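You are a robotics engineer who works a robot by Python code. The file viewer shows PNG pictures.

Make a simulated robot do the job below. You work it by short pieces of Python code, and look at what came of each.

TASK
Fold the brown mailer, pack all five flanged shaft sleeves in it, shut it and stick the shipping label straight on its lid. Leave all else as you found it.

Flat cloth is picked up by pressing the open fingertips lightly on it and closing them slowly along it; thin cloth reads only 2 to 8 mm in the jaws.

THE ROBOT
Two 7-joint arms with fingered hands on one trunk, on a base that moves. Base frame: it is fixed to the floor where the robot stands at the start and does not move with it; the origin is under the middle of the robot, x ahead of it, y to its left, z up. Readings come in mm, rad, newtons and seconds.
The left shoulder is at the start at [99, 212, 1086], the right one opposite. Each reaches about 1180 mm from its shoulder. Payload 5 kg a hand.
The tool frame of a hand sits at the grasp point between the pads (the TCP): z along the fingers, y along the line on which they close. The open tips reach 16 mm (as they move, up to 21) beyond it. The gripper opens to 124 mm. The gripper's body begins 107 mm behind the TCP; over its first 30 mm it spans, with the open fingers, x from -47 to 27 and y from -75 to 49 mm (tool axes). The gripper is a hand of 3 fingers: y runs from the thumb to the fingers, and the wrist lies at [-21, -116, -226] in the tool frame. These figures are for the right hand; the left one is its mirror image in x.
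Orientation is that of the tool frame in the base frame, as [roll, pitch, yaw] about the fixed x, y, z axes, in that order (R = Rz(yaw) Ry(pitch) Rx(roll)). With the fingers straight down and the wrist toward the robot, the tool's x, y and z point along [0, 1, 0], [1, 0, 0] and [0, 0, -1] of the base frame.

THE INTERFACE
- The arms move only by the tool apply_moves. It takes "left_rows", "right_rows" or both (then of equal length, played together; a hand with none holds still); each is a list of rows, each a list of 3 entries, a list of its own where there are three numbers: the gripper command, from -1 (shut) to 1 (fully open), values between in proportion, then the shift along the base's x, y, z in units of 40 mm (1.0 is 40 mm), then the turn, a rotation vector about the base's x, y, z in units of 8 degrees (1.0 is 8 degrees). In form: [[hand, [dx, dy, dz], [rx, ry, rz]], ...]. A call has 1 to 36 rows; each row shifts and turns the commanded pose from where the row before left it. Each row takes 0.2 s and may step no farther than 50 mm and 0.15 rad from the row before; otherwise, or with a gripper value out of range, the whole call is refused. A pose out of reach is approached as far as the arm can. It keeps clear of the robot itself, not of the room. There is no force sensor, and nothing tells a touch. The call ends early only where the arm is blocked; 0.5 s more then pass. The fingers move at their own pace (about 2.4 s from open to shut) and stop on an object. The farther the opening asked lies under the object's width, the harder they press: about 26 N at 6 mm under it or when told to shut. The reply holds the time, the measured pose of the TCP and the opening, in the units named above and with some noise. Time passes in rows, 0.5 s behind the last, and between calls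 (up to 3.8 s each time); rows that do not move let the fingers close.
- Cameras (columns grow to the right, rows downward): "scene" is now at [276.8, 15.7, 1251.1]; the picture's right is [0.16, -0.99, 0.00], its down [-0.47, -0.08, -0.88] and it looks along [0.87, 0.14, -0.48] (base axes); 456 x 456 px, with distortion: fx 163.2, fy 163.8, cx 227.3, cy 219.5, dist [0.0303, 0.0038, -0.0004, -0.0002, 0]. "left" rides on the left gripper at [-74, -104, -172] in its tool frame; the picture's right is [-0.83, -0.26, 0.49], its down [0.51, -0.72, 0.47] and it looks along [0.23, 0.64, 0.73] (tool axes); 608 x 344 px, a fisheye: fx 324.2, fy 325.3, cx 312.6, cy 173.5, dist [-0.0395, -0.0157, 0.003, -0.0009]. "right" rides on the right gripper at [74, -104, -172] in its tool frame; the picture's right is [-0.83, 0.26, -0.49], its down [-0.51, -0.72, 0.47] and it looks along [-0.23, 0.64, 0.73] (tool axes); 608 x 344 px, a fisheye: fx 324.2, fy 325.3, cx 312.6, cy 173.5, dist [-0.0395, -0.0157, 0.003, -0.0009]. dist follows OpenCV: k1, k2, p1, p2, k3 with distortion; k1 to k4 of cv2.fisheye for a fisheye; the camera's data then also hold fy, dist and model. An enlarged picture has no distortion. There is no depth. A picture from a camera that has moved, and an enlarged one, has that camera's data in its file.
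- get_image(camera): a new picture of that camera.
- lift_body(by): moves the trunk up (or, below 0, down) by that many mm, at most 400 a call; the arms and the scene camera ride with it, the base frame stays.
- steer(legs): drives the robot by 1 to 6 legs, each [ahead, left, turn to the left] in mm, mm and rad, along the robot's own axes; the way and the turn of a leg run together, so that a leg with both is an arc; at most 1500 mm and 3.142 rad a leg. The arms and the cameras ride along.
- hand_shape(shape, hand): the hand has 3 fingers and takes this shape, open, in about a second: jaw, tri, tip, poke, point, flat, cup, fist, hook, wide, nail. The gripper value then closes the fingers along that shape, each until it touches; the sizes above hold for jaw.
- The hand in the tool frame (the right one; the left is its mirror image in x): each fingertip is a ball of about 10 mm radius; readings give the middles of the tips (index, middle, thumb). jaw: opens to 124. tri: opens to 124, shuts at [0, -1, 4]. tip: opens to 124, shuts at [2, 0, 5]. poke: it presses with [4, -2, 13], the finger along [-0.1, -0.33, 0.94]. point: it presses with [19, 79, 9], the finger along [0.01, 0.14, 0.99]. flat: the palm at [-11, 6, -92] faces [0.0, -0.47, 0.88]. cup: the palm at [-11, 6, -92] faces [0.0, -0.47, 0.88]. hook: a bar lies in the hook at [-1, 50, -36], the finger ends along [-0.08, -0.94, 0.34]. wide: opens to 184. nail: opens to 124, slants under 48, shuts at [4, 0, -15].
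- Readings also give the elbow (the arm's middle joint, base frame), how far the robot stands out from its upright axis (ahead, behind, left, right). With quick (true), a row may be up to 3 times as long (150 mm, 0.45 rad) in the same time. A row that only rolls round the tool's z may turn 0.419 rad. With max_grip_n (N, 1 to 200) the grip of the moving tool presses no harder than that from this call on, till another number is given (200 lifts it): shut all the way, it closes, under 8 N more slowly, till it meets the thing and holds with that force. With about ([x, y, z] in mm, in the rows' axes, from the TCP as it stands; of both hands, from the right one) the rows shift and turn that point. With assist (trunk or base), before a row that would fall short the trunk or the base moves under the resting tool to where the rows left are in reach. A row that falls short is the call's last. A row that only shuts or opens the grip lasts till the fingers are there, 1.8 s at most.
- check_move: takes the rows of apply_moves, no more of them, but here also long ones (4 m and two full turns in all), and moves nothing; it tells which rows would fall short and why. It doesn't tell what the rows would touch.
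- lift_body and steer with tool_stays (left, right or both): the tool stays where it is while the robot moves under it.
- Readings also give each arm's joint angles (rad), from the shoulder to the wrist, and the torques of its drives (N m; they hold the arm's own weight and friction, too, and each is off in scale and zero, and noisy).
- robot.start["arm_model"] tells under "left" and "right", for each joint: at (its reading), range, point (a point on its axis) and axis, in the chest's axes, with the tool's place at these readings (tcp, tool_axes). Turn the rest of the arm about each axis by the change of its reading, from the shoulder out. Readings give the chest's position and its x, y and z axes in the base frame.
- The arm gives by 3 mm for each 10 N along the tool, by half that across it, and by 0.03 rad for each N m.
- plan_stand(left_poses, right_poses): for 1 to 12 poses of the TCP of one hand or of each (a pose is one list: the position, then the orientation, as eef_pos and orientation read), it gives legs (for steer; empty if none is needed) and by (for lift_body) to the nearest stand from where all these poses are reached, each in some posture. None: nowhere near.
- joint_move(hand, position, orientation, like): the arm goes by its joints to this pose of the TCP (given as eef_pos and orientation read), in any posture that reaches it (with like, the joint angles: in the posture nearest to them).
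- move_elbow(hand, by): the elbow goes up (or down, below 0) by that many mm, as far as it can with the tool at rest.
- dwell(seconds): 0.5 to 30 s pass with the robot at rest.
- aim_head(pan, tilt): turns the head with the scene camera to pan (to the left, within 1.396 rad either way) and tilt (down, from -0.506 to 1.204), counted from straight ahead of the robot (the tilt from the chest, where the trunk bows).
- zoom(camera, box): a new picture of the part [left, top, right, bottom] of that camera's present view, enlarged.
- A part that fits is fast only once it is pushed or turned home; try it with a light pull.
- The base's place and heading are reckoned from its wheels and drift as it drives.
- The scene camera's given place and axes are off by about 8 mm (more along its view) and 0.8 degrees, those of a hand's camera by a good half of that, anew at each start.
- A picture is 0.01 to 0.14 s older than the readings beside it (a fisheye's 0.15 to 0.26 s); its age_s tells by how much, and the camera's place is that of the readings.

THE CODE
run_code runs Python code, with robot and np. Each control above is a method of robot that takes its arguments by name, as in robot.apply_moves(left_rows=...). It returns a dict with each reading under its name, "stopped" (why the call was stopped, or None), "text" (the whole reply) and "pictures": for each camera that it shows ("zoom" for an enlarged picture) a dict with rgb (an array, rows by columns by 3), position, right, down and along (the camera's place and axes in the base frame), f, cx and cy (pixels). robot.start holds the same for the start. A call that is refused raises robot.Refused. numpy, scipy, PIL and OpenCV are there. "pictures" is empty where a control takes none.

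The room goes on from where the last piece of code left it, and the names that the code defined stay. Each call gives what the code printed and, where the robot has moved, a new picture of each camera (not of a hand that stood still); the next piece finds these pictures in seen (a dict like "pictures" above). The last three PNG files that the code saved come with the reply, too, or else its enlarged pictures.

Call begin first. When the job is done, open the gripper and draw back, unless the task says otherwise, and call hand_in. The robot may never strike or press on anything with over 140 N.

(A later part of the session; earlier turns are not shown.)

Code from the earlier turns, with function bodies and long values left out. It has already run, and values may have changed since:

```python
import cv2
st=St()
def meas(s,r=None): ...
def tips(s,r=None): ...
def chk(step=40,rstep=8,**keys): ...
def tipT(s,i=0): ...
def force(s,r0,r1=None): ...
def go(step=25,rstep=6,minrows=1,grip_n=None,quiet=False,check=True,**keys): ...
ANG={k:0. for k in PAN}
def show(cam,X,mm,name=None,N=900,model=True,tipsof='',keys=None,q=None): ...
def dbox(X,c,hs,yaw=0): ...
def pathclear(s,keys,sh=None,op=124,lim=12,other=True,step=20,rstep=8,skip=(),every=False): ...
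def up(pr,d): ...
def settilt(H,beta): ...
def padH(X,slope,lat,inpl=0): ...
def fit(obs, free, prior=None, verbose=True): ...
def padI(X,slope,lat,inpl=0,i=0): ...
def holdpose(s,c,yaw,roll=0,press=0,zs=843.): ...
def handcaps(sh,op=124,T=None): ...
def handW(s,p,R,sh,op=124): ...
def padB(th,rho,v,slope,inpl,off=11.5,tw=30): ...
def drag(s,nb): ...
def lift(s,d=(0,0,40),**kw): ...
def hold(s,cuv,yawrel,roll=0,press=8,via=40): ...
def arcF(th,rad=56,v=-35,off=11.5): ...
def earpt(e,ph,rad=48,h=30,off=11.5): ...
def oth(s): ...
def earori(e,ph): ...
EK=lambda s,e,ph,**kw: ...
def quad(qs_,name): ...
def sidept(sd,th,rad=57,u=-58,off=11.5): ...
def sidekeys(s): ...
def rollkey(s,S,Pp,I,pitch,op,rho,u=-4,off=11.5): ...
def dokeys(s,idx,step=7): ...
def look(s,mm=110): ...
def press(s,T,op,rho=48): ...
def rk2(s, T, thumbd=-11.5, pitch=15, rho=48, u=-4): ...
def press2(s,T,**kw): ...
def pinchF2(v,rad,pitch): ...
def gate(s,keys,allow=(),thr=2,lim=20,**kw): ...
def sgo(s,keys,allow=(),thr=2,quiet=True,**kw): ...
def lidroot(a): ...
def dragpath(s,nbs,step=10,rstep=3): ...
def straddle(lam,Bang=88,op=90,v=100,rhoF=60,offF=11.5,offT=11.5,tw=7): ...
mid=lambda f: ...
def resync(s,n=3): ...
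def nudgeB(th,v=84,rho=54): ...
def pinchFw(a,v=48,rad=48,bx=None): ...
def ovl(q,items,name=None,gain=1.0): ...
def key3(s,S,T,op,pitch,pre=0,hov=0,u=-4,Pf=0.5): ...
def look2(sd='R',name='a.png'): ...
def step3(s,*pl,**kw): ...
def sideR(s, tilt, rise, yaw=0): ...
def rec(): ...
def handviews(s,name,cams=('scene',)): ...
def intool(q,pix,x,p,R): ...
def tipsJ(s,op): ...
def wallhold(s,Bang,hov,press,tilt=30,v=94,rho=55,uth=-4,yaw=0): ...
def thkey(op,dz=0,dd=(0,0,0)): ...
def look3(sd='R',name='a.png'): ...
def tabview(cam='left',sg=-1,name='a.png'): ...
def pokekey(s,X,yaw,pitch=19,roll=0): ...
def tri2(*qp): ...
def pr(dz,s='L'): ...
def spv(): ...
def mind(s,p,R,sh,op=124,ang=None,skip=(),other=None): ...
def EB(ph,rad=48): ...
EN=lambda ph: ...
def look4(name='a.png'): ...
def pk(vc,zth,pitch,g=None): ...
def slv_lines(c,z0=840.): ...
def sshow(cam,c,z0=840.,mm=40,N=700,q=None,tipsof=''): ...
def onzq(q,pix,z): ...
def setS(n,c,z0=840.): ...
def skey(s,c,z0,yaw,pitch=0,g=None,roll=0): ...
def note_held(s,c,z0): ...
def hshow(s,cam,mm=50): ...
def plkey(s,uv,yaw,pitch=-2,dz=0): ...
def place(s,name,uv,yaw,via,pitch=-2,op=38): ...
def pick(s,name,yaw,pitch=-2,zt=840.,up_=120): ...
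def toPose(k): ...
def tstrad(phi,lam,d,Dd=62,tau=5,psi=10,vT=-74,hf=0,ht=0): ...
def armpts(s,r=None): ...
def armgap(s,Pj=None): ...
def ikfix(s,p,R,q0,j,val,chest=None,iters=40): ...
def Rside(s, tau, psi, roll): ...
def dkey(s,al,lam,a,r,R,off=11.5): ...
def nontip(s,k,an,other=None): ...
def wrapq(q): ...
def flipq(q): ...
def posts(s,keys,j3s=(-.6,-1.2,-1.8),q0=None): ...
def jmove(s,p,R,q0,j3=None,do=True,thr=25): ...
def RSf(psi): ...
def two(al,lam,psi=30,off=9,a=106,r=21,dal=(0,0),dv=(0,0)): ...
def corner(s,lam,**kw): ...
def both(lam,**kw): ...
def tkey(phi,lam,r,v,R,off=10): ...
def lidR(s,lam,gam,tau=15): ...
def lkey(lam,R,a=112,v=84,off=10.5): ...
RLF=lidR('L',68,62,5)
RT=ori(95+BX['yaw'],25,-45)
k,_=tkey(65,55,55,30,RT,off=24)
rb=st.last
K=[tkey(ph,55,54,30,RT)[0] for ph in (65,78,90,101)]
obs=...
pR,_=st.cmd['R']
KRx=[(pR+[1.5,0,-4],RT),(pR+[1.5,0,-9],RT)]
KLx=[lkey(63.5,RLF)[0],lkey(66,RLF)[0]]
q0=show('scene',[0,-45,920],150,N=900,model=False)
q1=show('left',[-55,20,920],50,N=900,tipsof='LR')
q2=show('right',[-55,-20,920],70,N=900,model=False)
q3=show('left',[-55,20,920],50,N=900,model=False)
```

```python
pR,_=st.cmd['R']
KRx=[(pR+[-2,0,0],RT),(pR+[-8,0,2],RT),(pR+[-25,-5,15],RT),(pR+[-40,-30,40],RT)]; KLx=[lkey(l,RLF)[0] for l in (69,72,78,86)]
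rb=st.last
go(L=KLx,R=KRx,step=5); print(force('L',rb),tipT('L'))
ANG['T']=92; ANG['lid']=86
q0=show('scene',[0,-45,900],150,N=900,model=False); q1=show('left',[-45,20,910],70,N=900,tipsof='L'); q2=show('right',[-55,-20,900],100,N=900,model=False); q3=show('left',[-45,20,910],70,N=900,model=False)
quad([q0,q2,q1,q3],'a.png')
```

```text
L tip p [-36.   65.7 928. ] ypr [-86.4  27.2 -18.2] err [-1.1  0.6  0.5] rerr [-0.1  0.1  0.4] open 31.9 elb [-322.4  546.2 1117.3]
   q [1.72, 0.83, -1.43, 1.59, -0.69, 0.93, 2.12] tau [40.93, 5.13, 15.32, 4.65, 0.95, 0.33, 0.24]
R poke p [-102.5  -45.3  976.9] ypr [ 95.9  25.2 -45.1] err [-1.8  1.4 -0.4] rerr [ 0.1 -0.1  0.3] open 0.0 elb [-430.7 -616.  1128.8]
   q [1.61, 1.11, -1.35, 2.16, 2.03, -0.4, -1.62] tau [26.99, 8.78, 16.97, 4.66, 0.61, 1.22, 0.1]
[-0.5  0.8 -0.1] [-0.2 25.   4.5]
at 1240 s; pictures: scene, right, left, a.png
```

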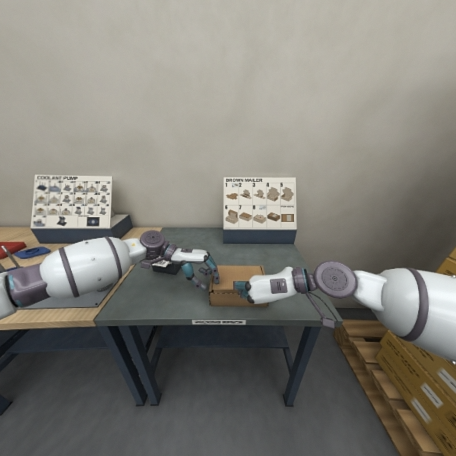

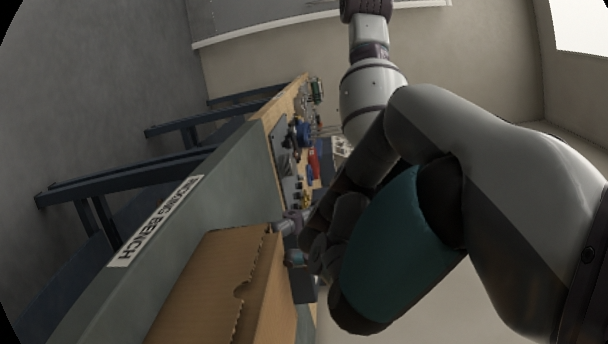

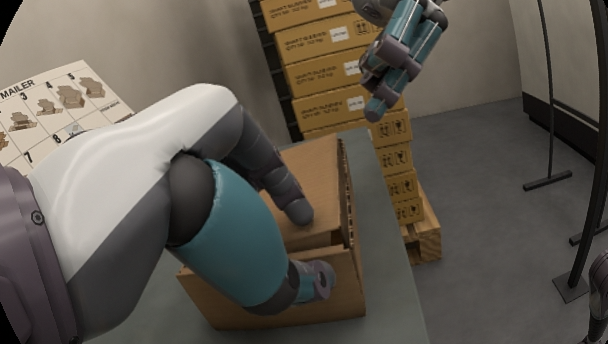

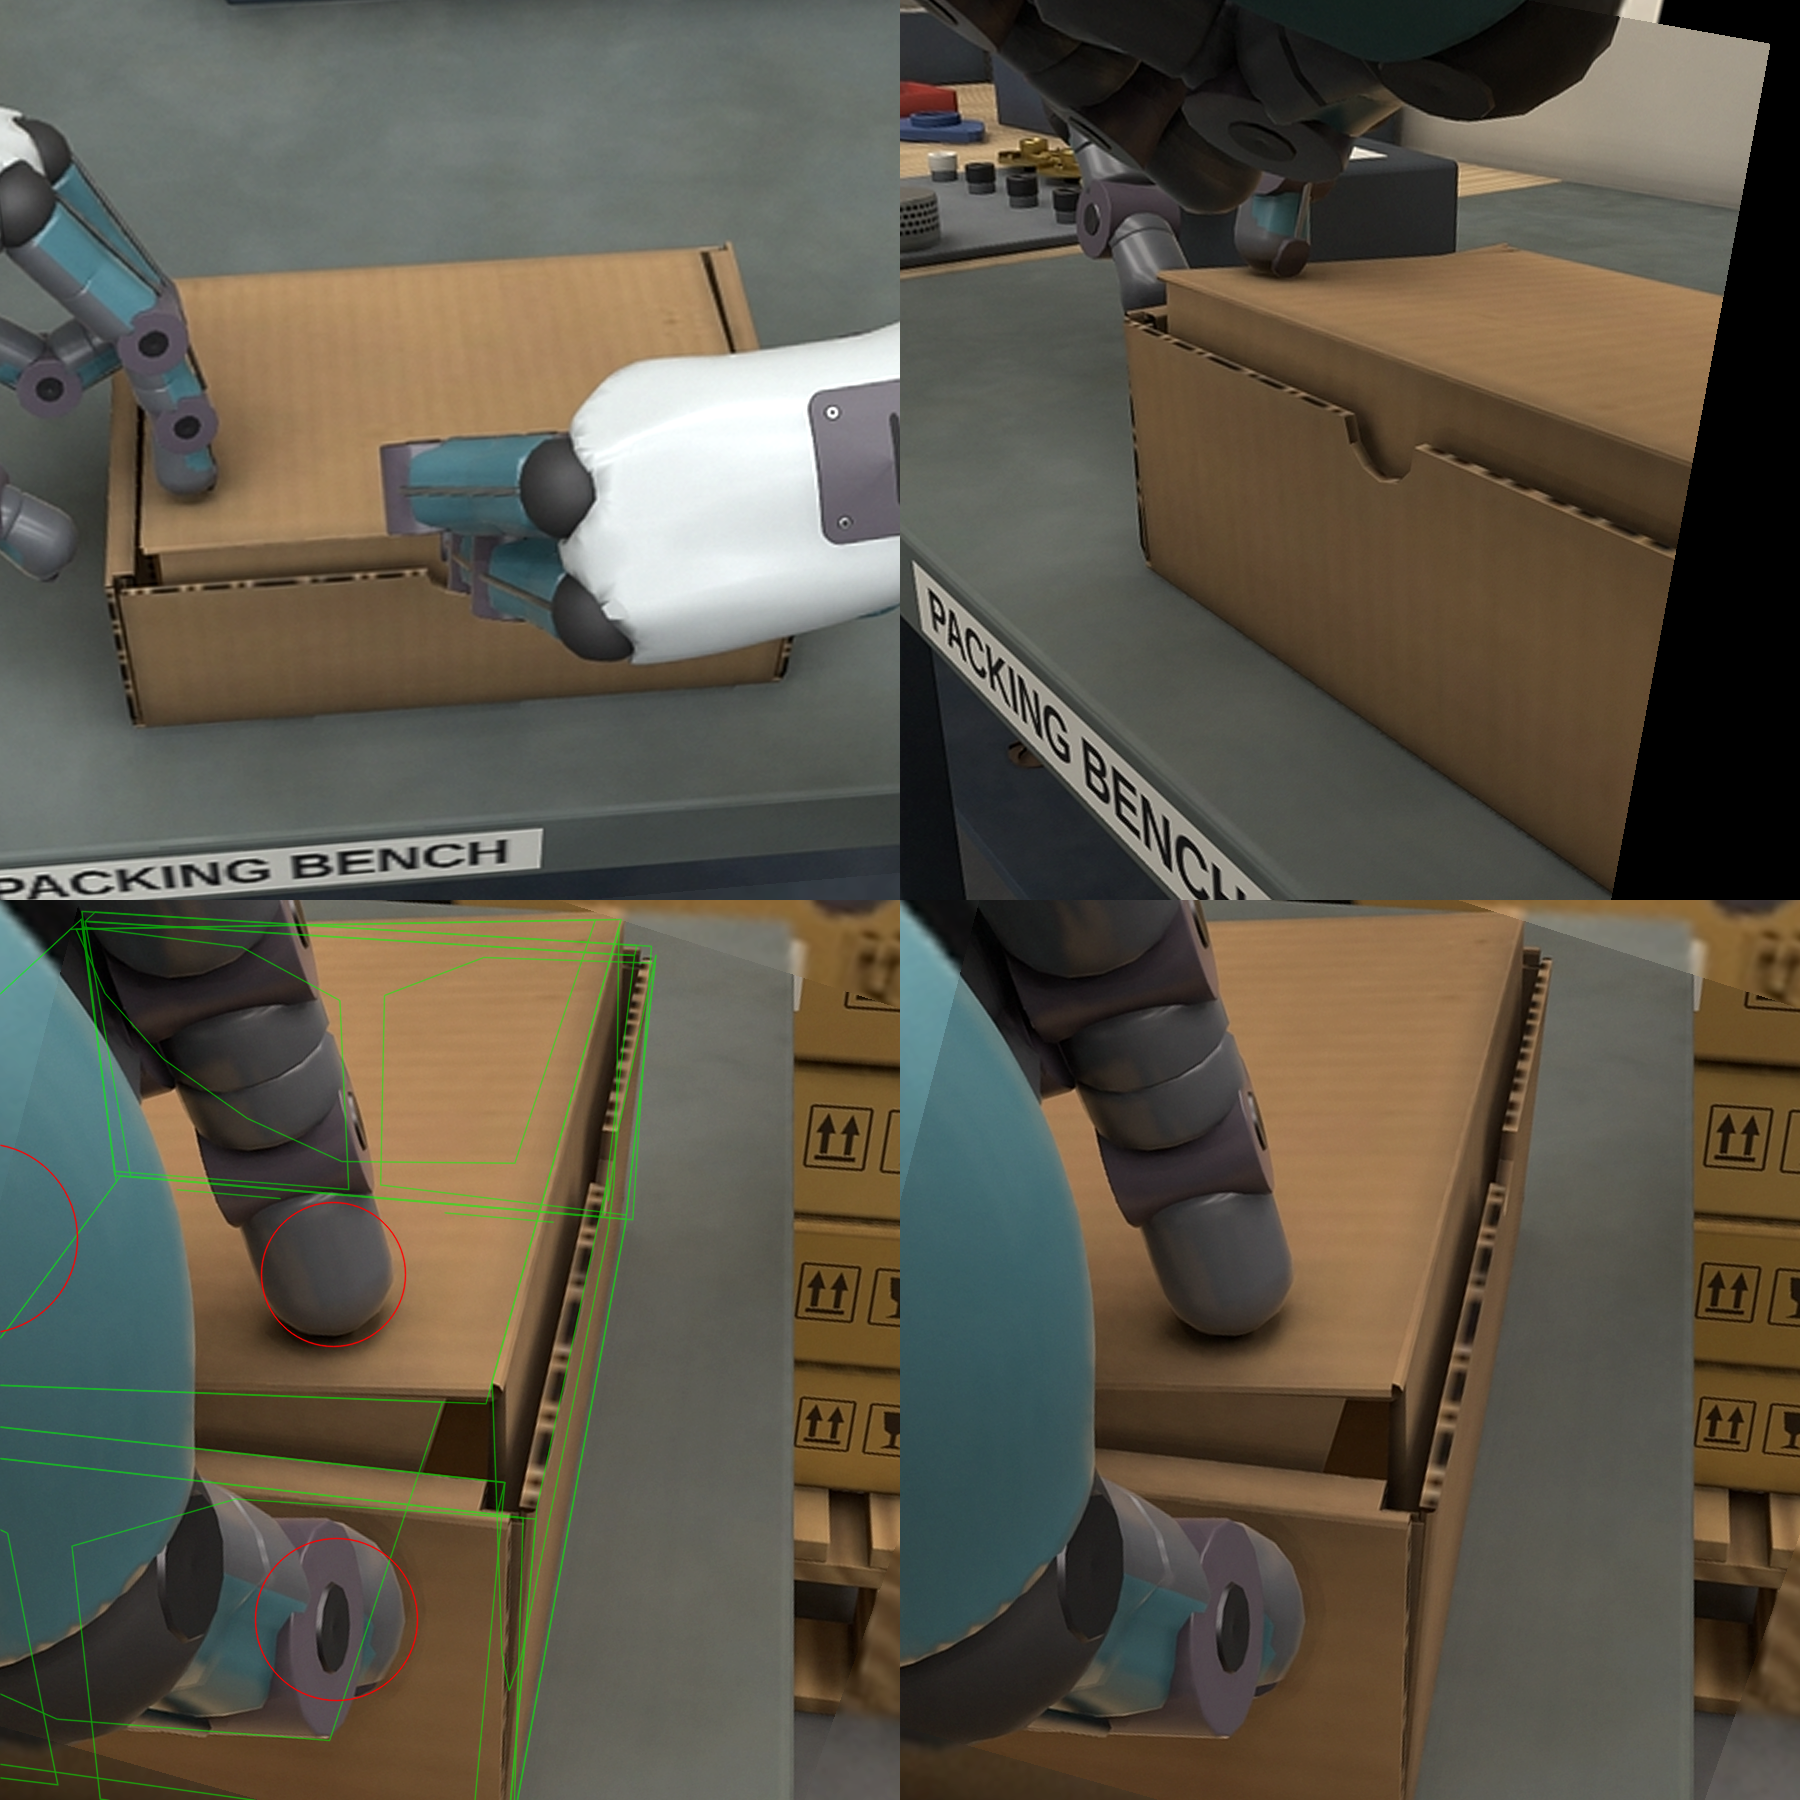

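```python
rb=st.last
for l in (89,91,93):
    go(L=[lkey(l,RLF)[0]],step=2.5,quiet=True); print(l,force('L',rb),tips('L')[0],np.round(meas('L')[0]-st.cmd['L'][0],1))
ANG['T']=88; ANG['lid']=91
q0=show('scene',[0,-45,900],150,N=900,model=False); q1=show('left',[-45,20,910],70,N=900,tipsof='L'); q2=show('right',[-55,-20,900],100,N=900,model=False); q3=show('left',[-45,20,910],70,N=900,model=False)
quad([q0,q2,q1,q3],'a.png')
```

```text
89 [-0.1 -0.3  0.2] [-31.4  40.  930.3] [ 0.7 -1.   1.5]
91 [-0.3 -0.1 -0.2] [-33.3  41.4 926.2] [ 0.2 -0.6  1.8]
93 [ 0.4 -0.5  0.2] [-33.6  39.4 922.3] [ 0.1 -0.9  1.4]
at 1243 s; pictures: scene, left, a.png
```

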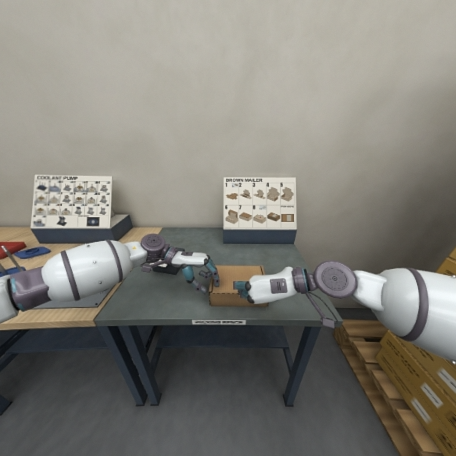

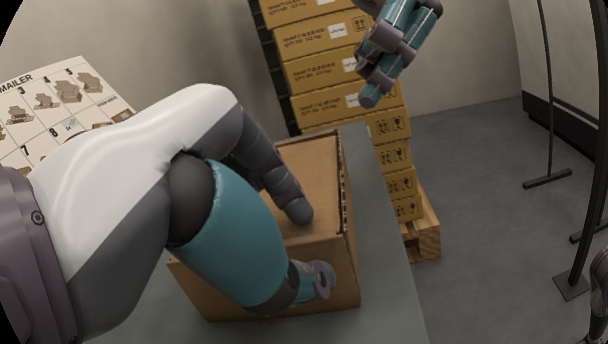

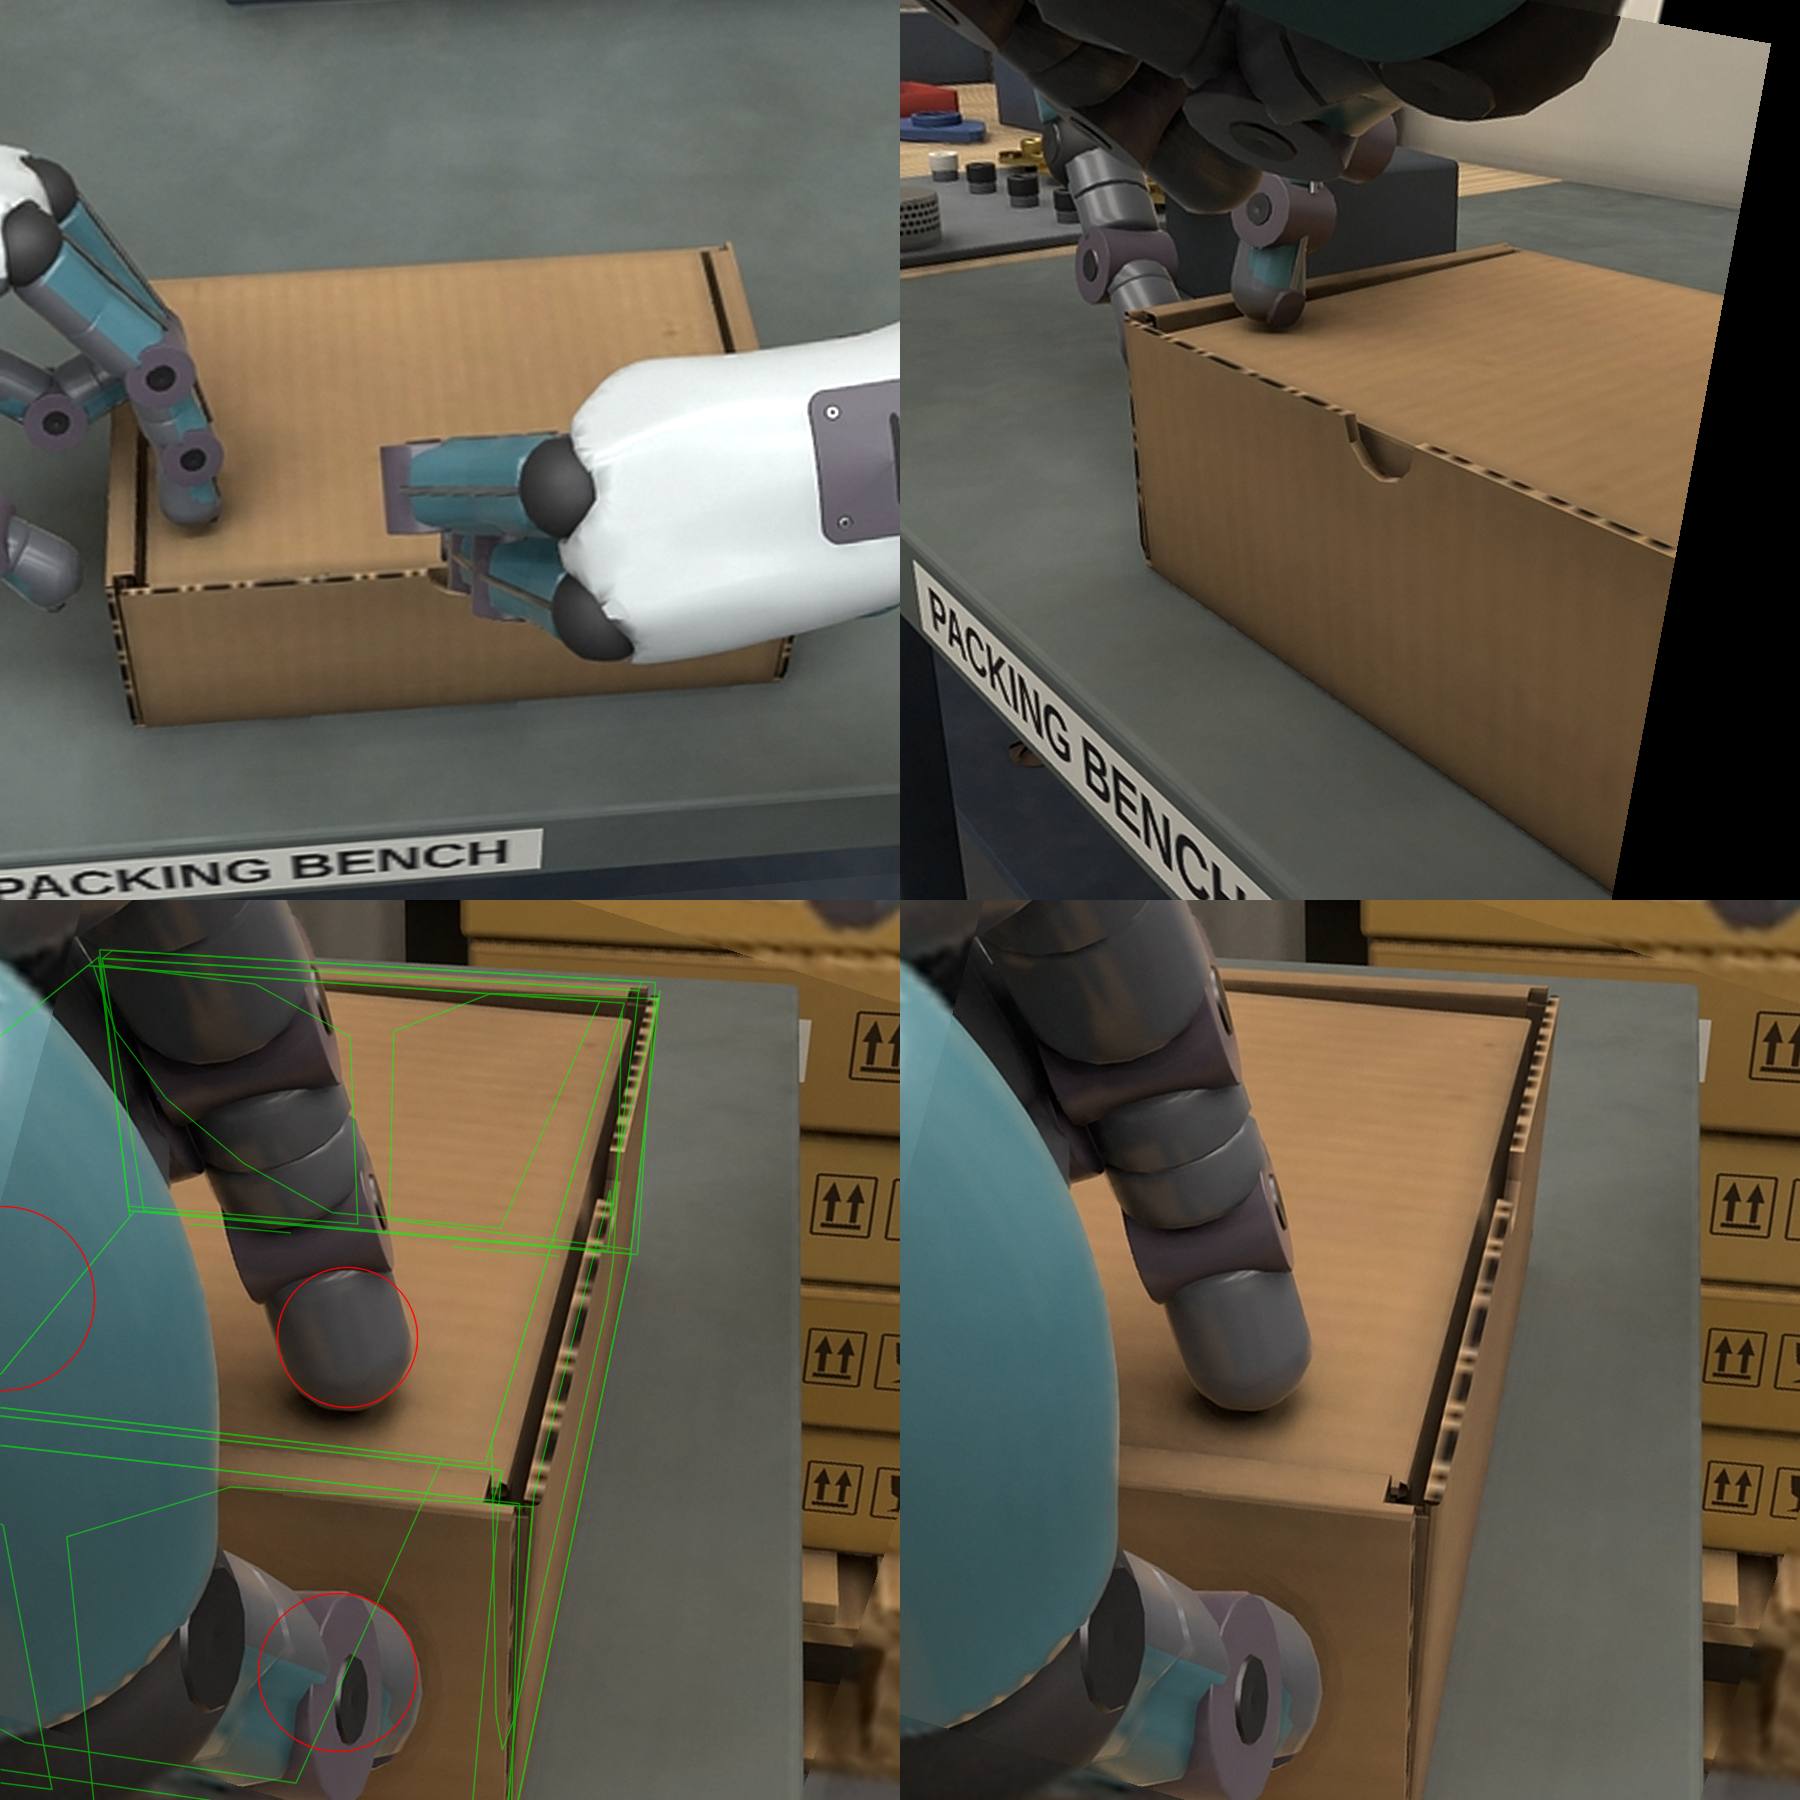

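```python
go(L=[lkey(95,RLF)[0]],step=2,quiet=True); print(force('L',rb),tips('L')[0],np.round(meas('L')[0]-st.cmd['L'][0],1))
pR,_=st.cmd['R']
sgo('R',[(np.array([-130,-200,1060.]),RT)],step=25)
st.last=robot.dwell(seconds=15)
qa=show('left',[-45,20,910],70,N=900,model=False)
lift('L',(0,0,12),step=2); lift('L',(0,5,25),step=8); st.last=robot.dwell(seconds=3)
q0=show('scene',[0,-45,900],150,N=900,model=False); q2=show('right',[-20,-45,900],130,N=900,model=False); q3=show('left',[-45,20,910],70,N=900,model=False)
quad([q0,q2,qa,q3],'a.png')
```

```text
[ 0.5 -2.  -7.6] [-34.6  39.7 922.1] [0.5 0.  4.6]
R 18 close:
at 1267 s; pictures: scene, right, left, a.png
```

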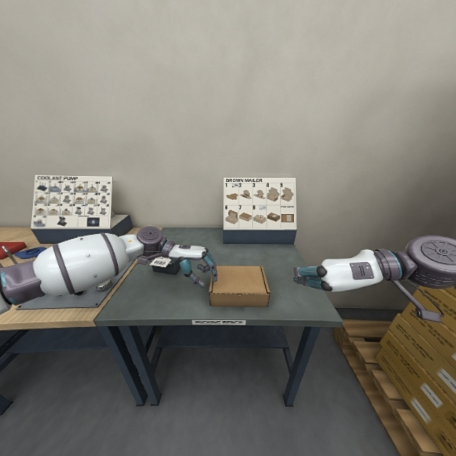

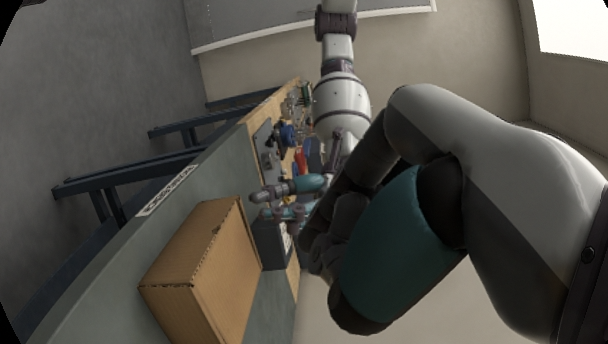

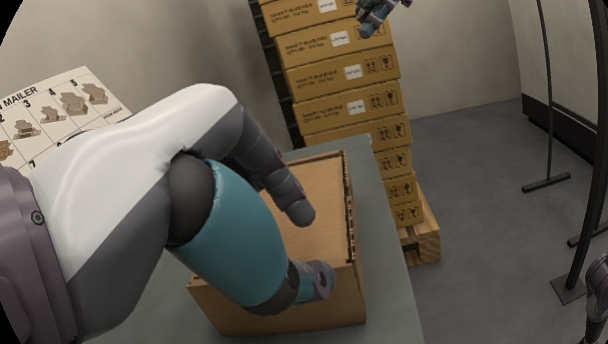

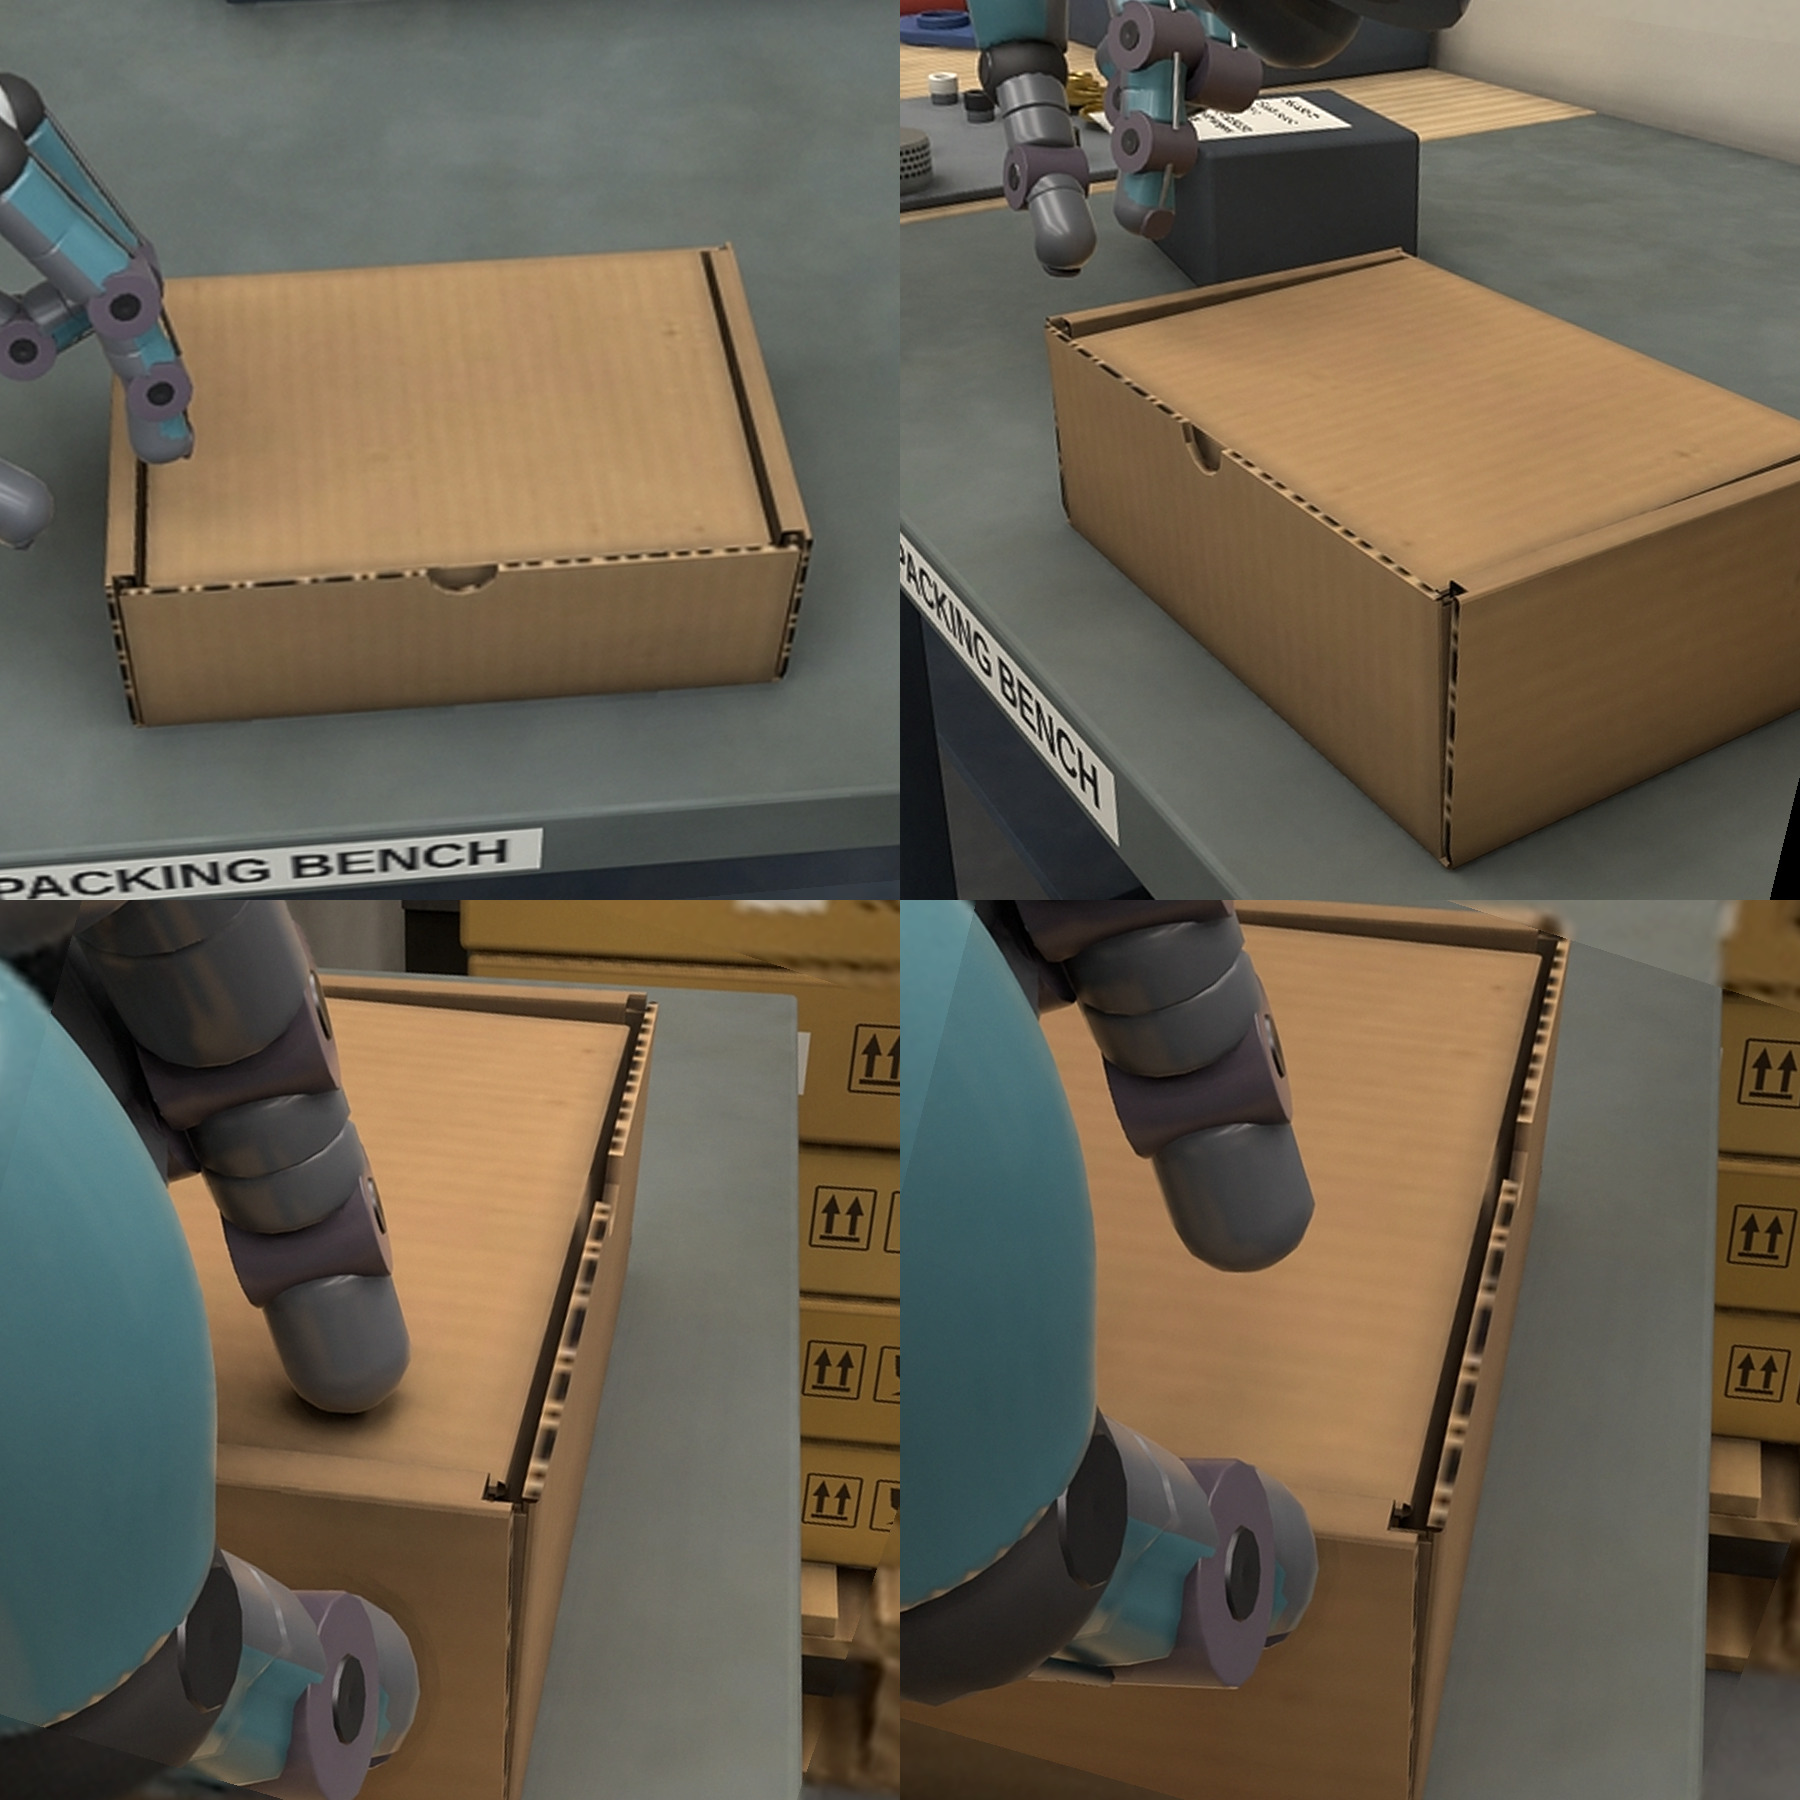

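```python
ANG.update(lid=93,T=87,DL=89,DR=89)
pL,RL_=st.cmd['L']
sgo('L',[(pL+[-20,10,60],RL_),(np.array([-110,130,1130.]),RL_)],step=25)
qa=show('scene',[365,-290,1010],95,N=900,model=False); qb=show('scene',[125,290,910],100,N=900,model=False); qc=show('right',[125,290,910],100,N=900,model=False); qd=show('right',[365,-290,1010],95,N=900,model=False)
quad([qa,qb,qc,qd],'a.png')
```

```text
L 22 close:
at 1269 s; pictures: scene, left, a.png
```

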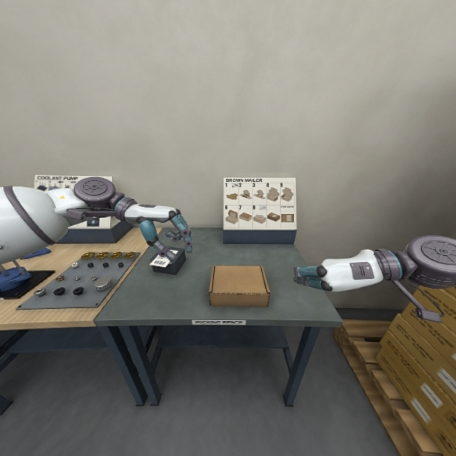

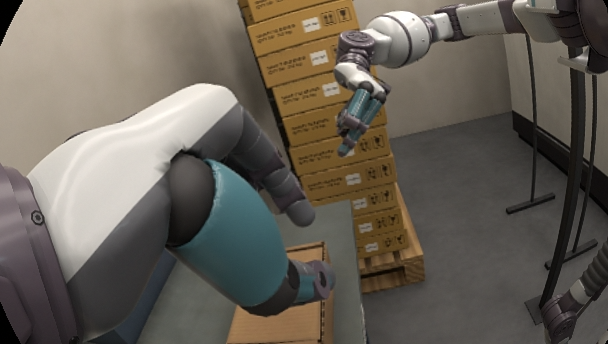

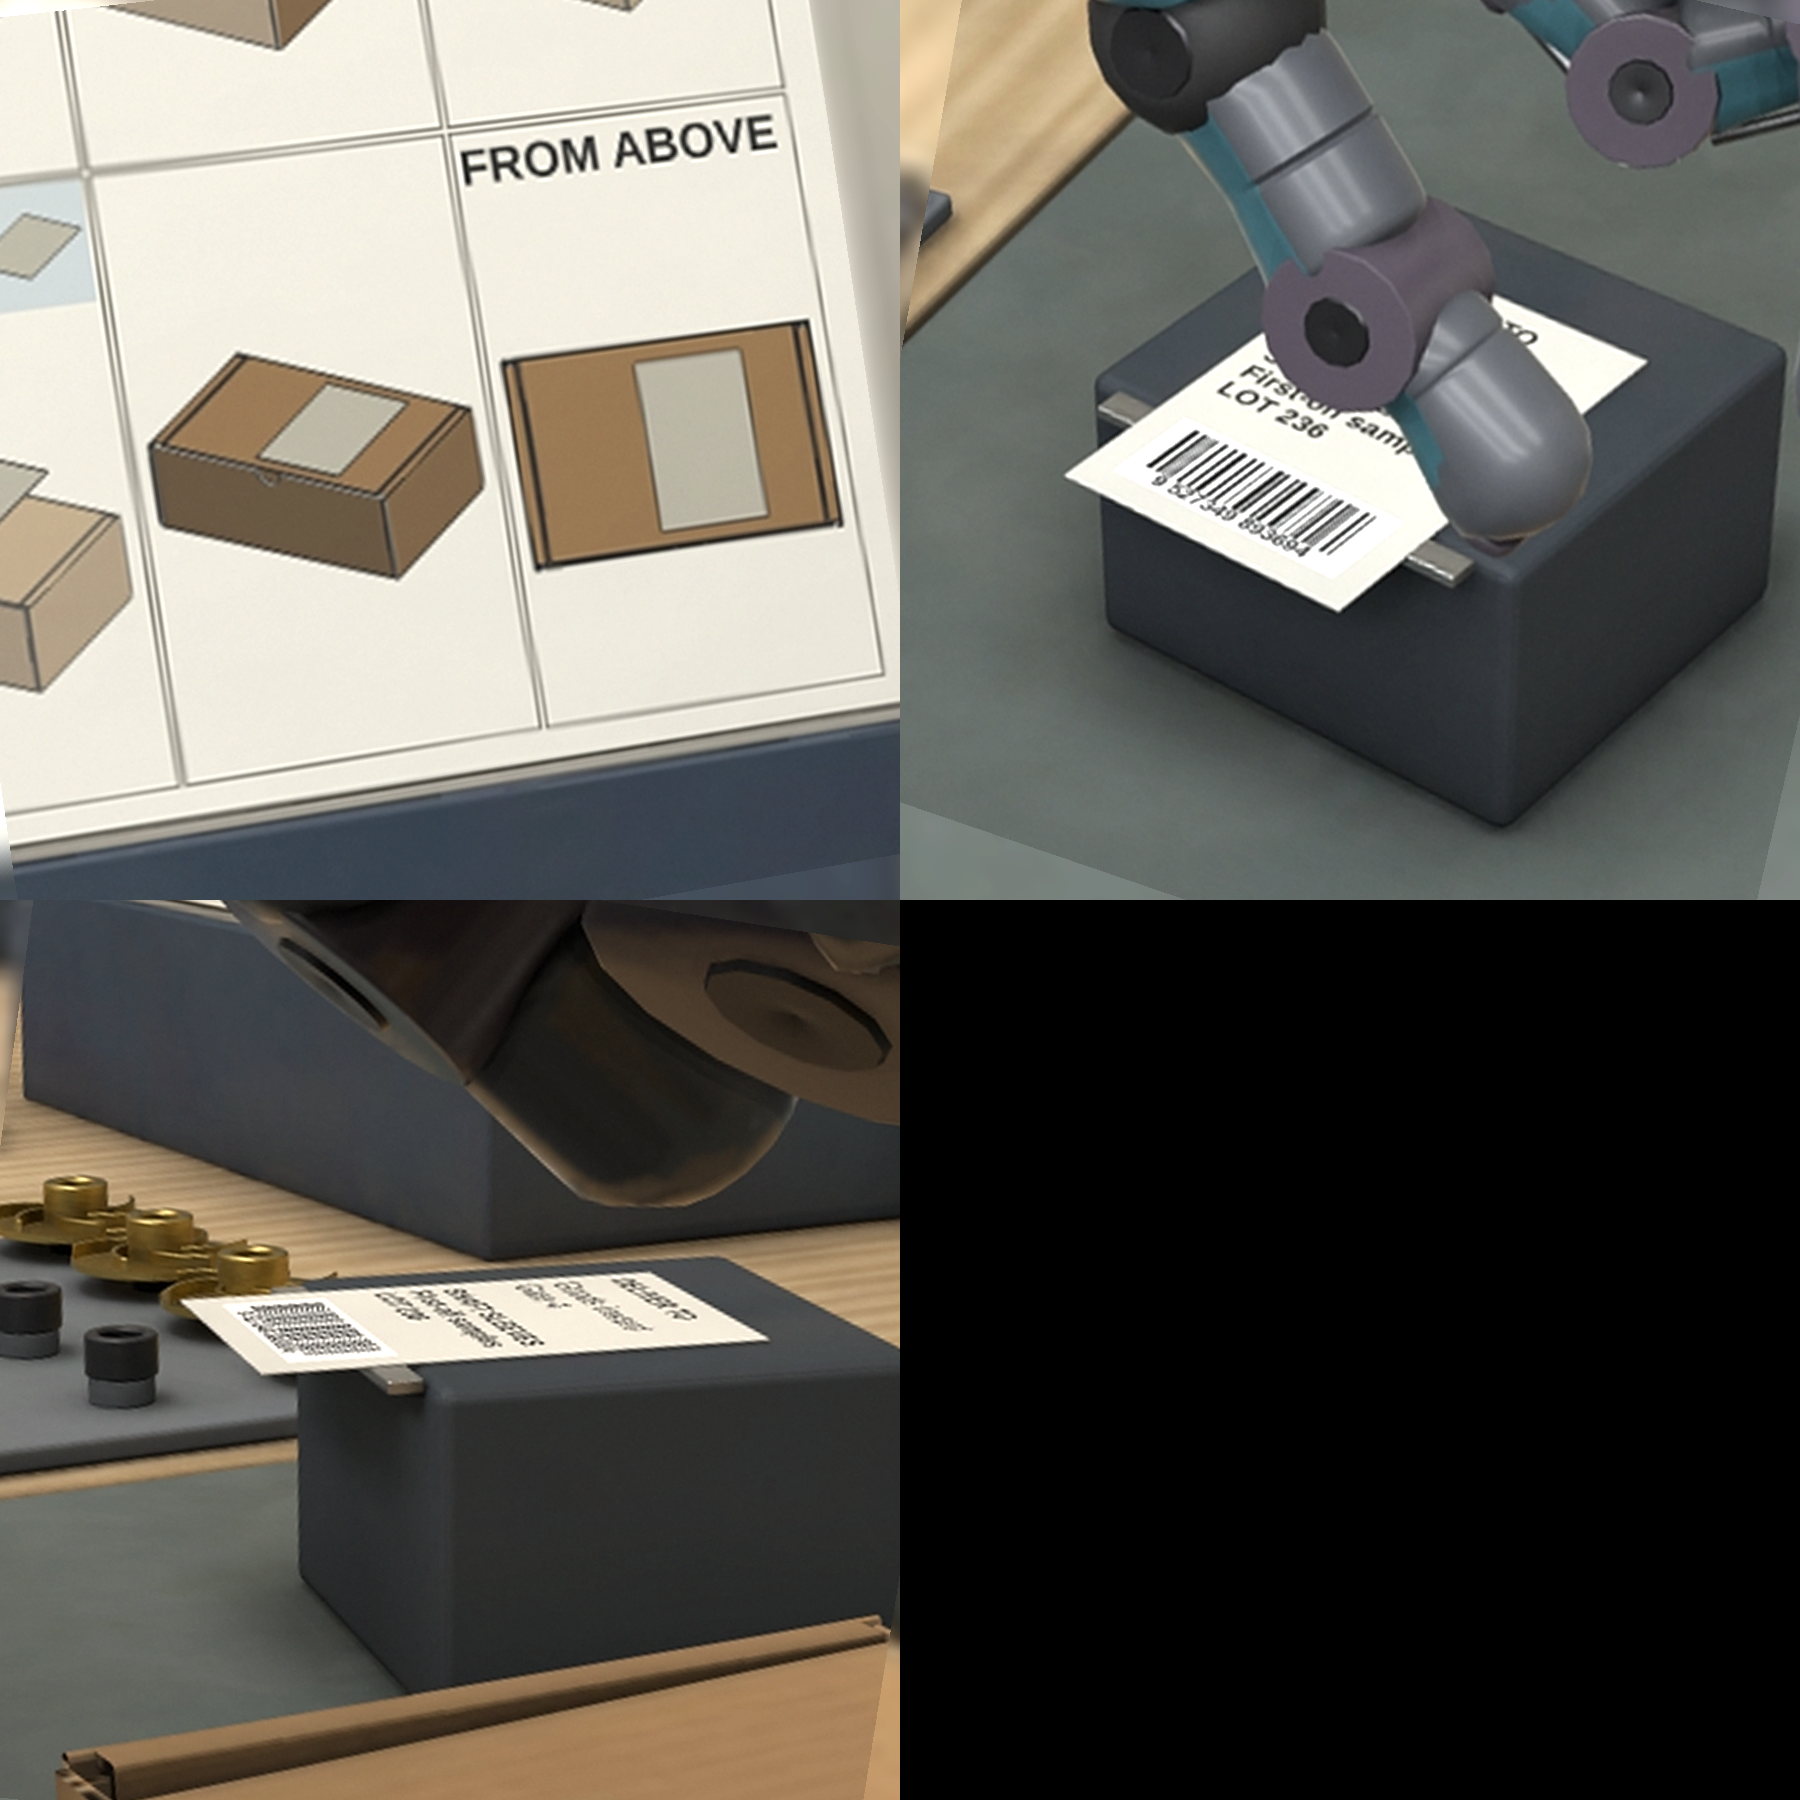

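```python
C={}
for nme,a,b in (('FL',(165,475),(182,401)),('FR',(440,611),(262,474)),('BR',(747,361),(770,438)),('barR',(556,575),(388,485)),('barRb',(576,562),(423,482))):
    C[nme],e=tri2((qb,a),(qc,b)); print(nme,np.round(C[nme],1),e)
print('BL',onzq(qc,(655,372),C['BR'][2]))
dl=C['BR']-C['FR']; print(np.linalg.norm(dl),np.linalg.norm(C['FL']-C['FR']),np.rad2deg(np.arctan2(dl[1],dl[0])))
H=cv2.getPerspectiveTransform(np.float32([(502,360),(808,321),(843,523),(538,570)]),np.float32([(70.8,109.6),(70.8,-109.6),(-70.8,-109.6),(-70.8,109.6)]))
Lc=cv2.perspectiveTransform(np.float32([[(633,361),(741,348),(770,515),(662,531)]]),H)[0]; print(np.round(Lc,1),Lc.mean(0))
q0=show('scene',[5,-43,900],140,N=1000); q2=show('right',[5,-43,900],150,N=1000)
quad([q0,q2],'a.png')
```

```text
FL [ 81.8 337.8 916.7] [0.0, 0.0]
FR [ 65.8 263.6 916.7] [0.1, 0.1]
BR [176.6 240.3 916.8] [0.1, 0.1]
barR [ 87.2 247.3 915.8] [0.8, 0.8]
barRb [ 94.  245.5 915.6] [0.3, 0.3]
BL [193.6 313.4 916.8]
113.29209180960564 75.97055440648623 -11.848698547103645
[[ 58.9  19.9]
 [ 58.2 -57.9]
 [-57.8 -58. ]
 [-57.5  20.1]] [  0.5 -18.9]
at 1269 s; pictures: a.png
```

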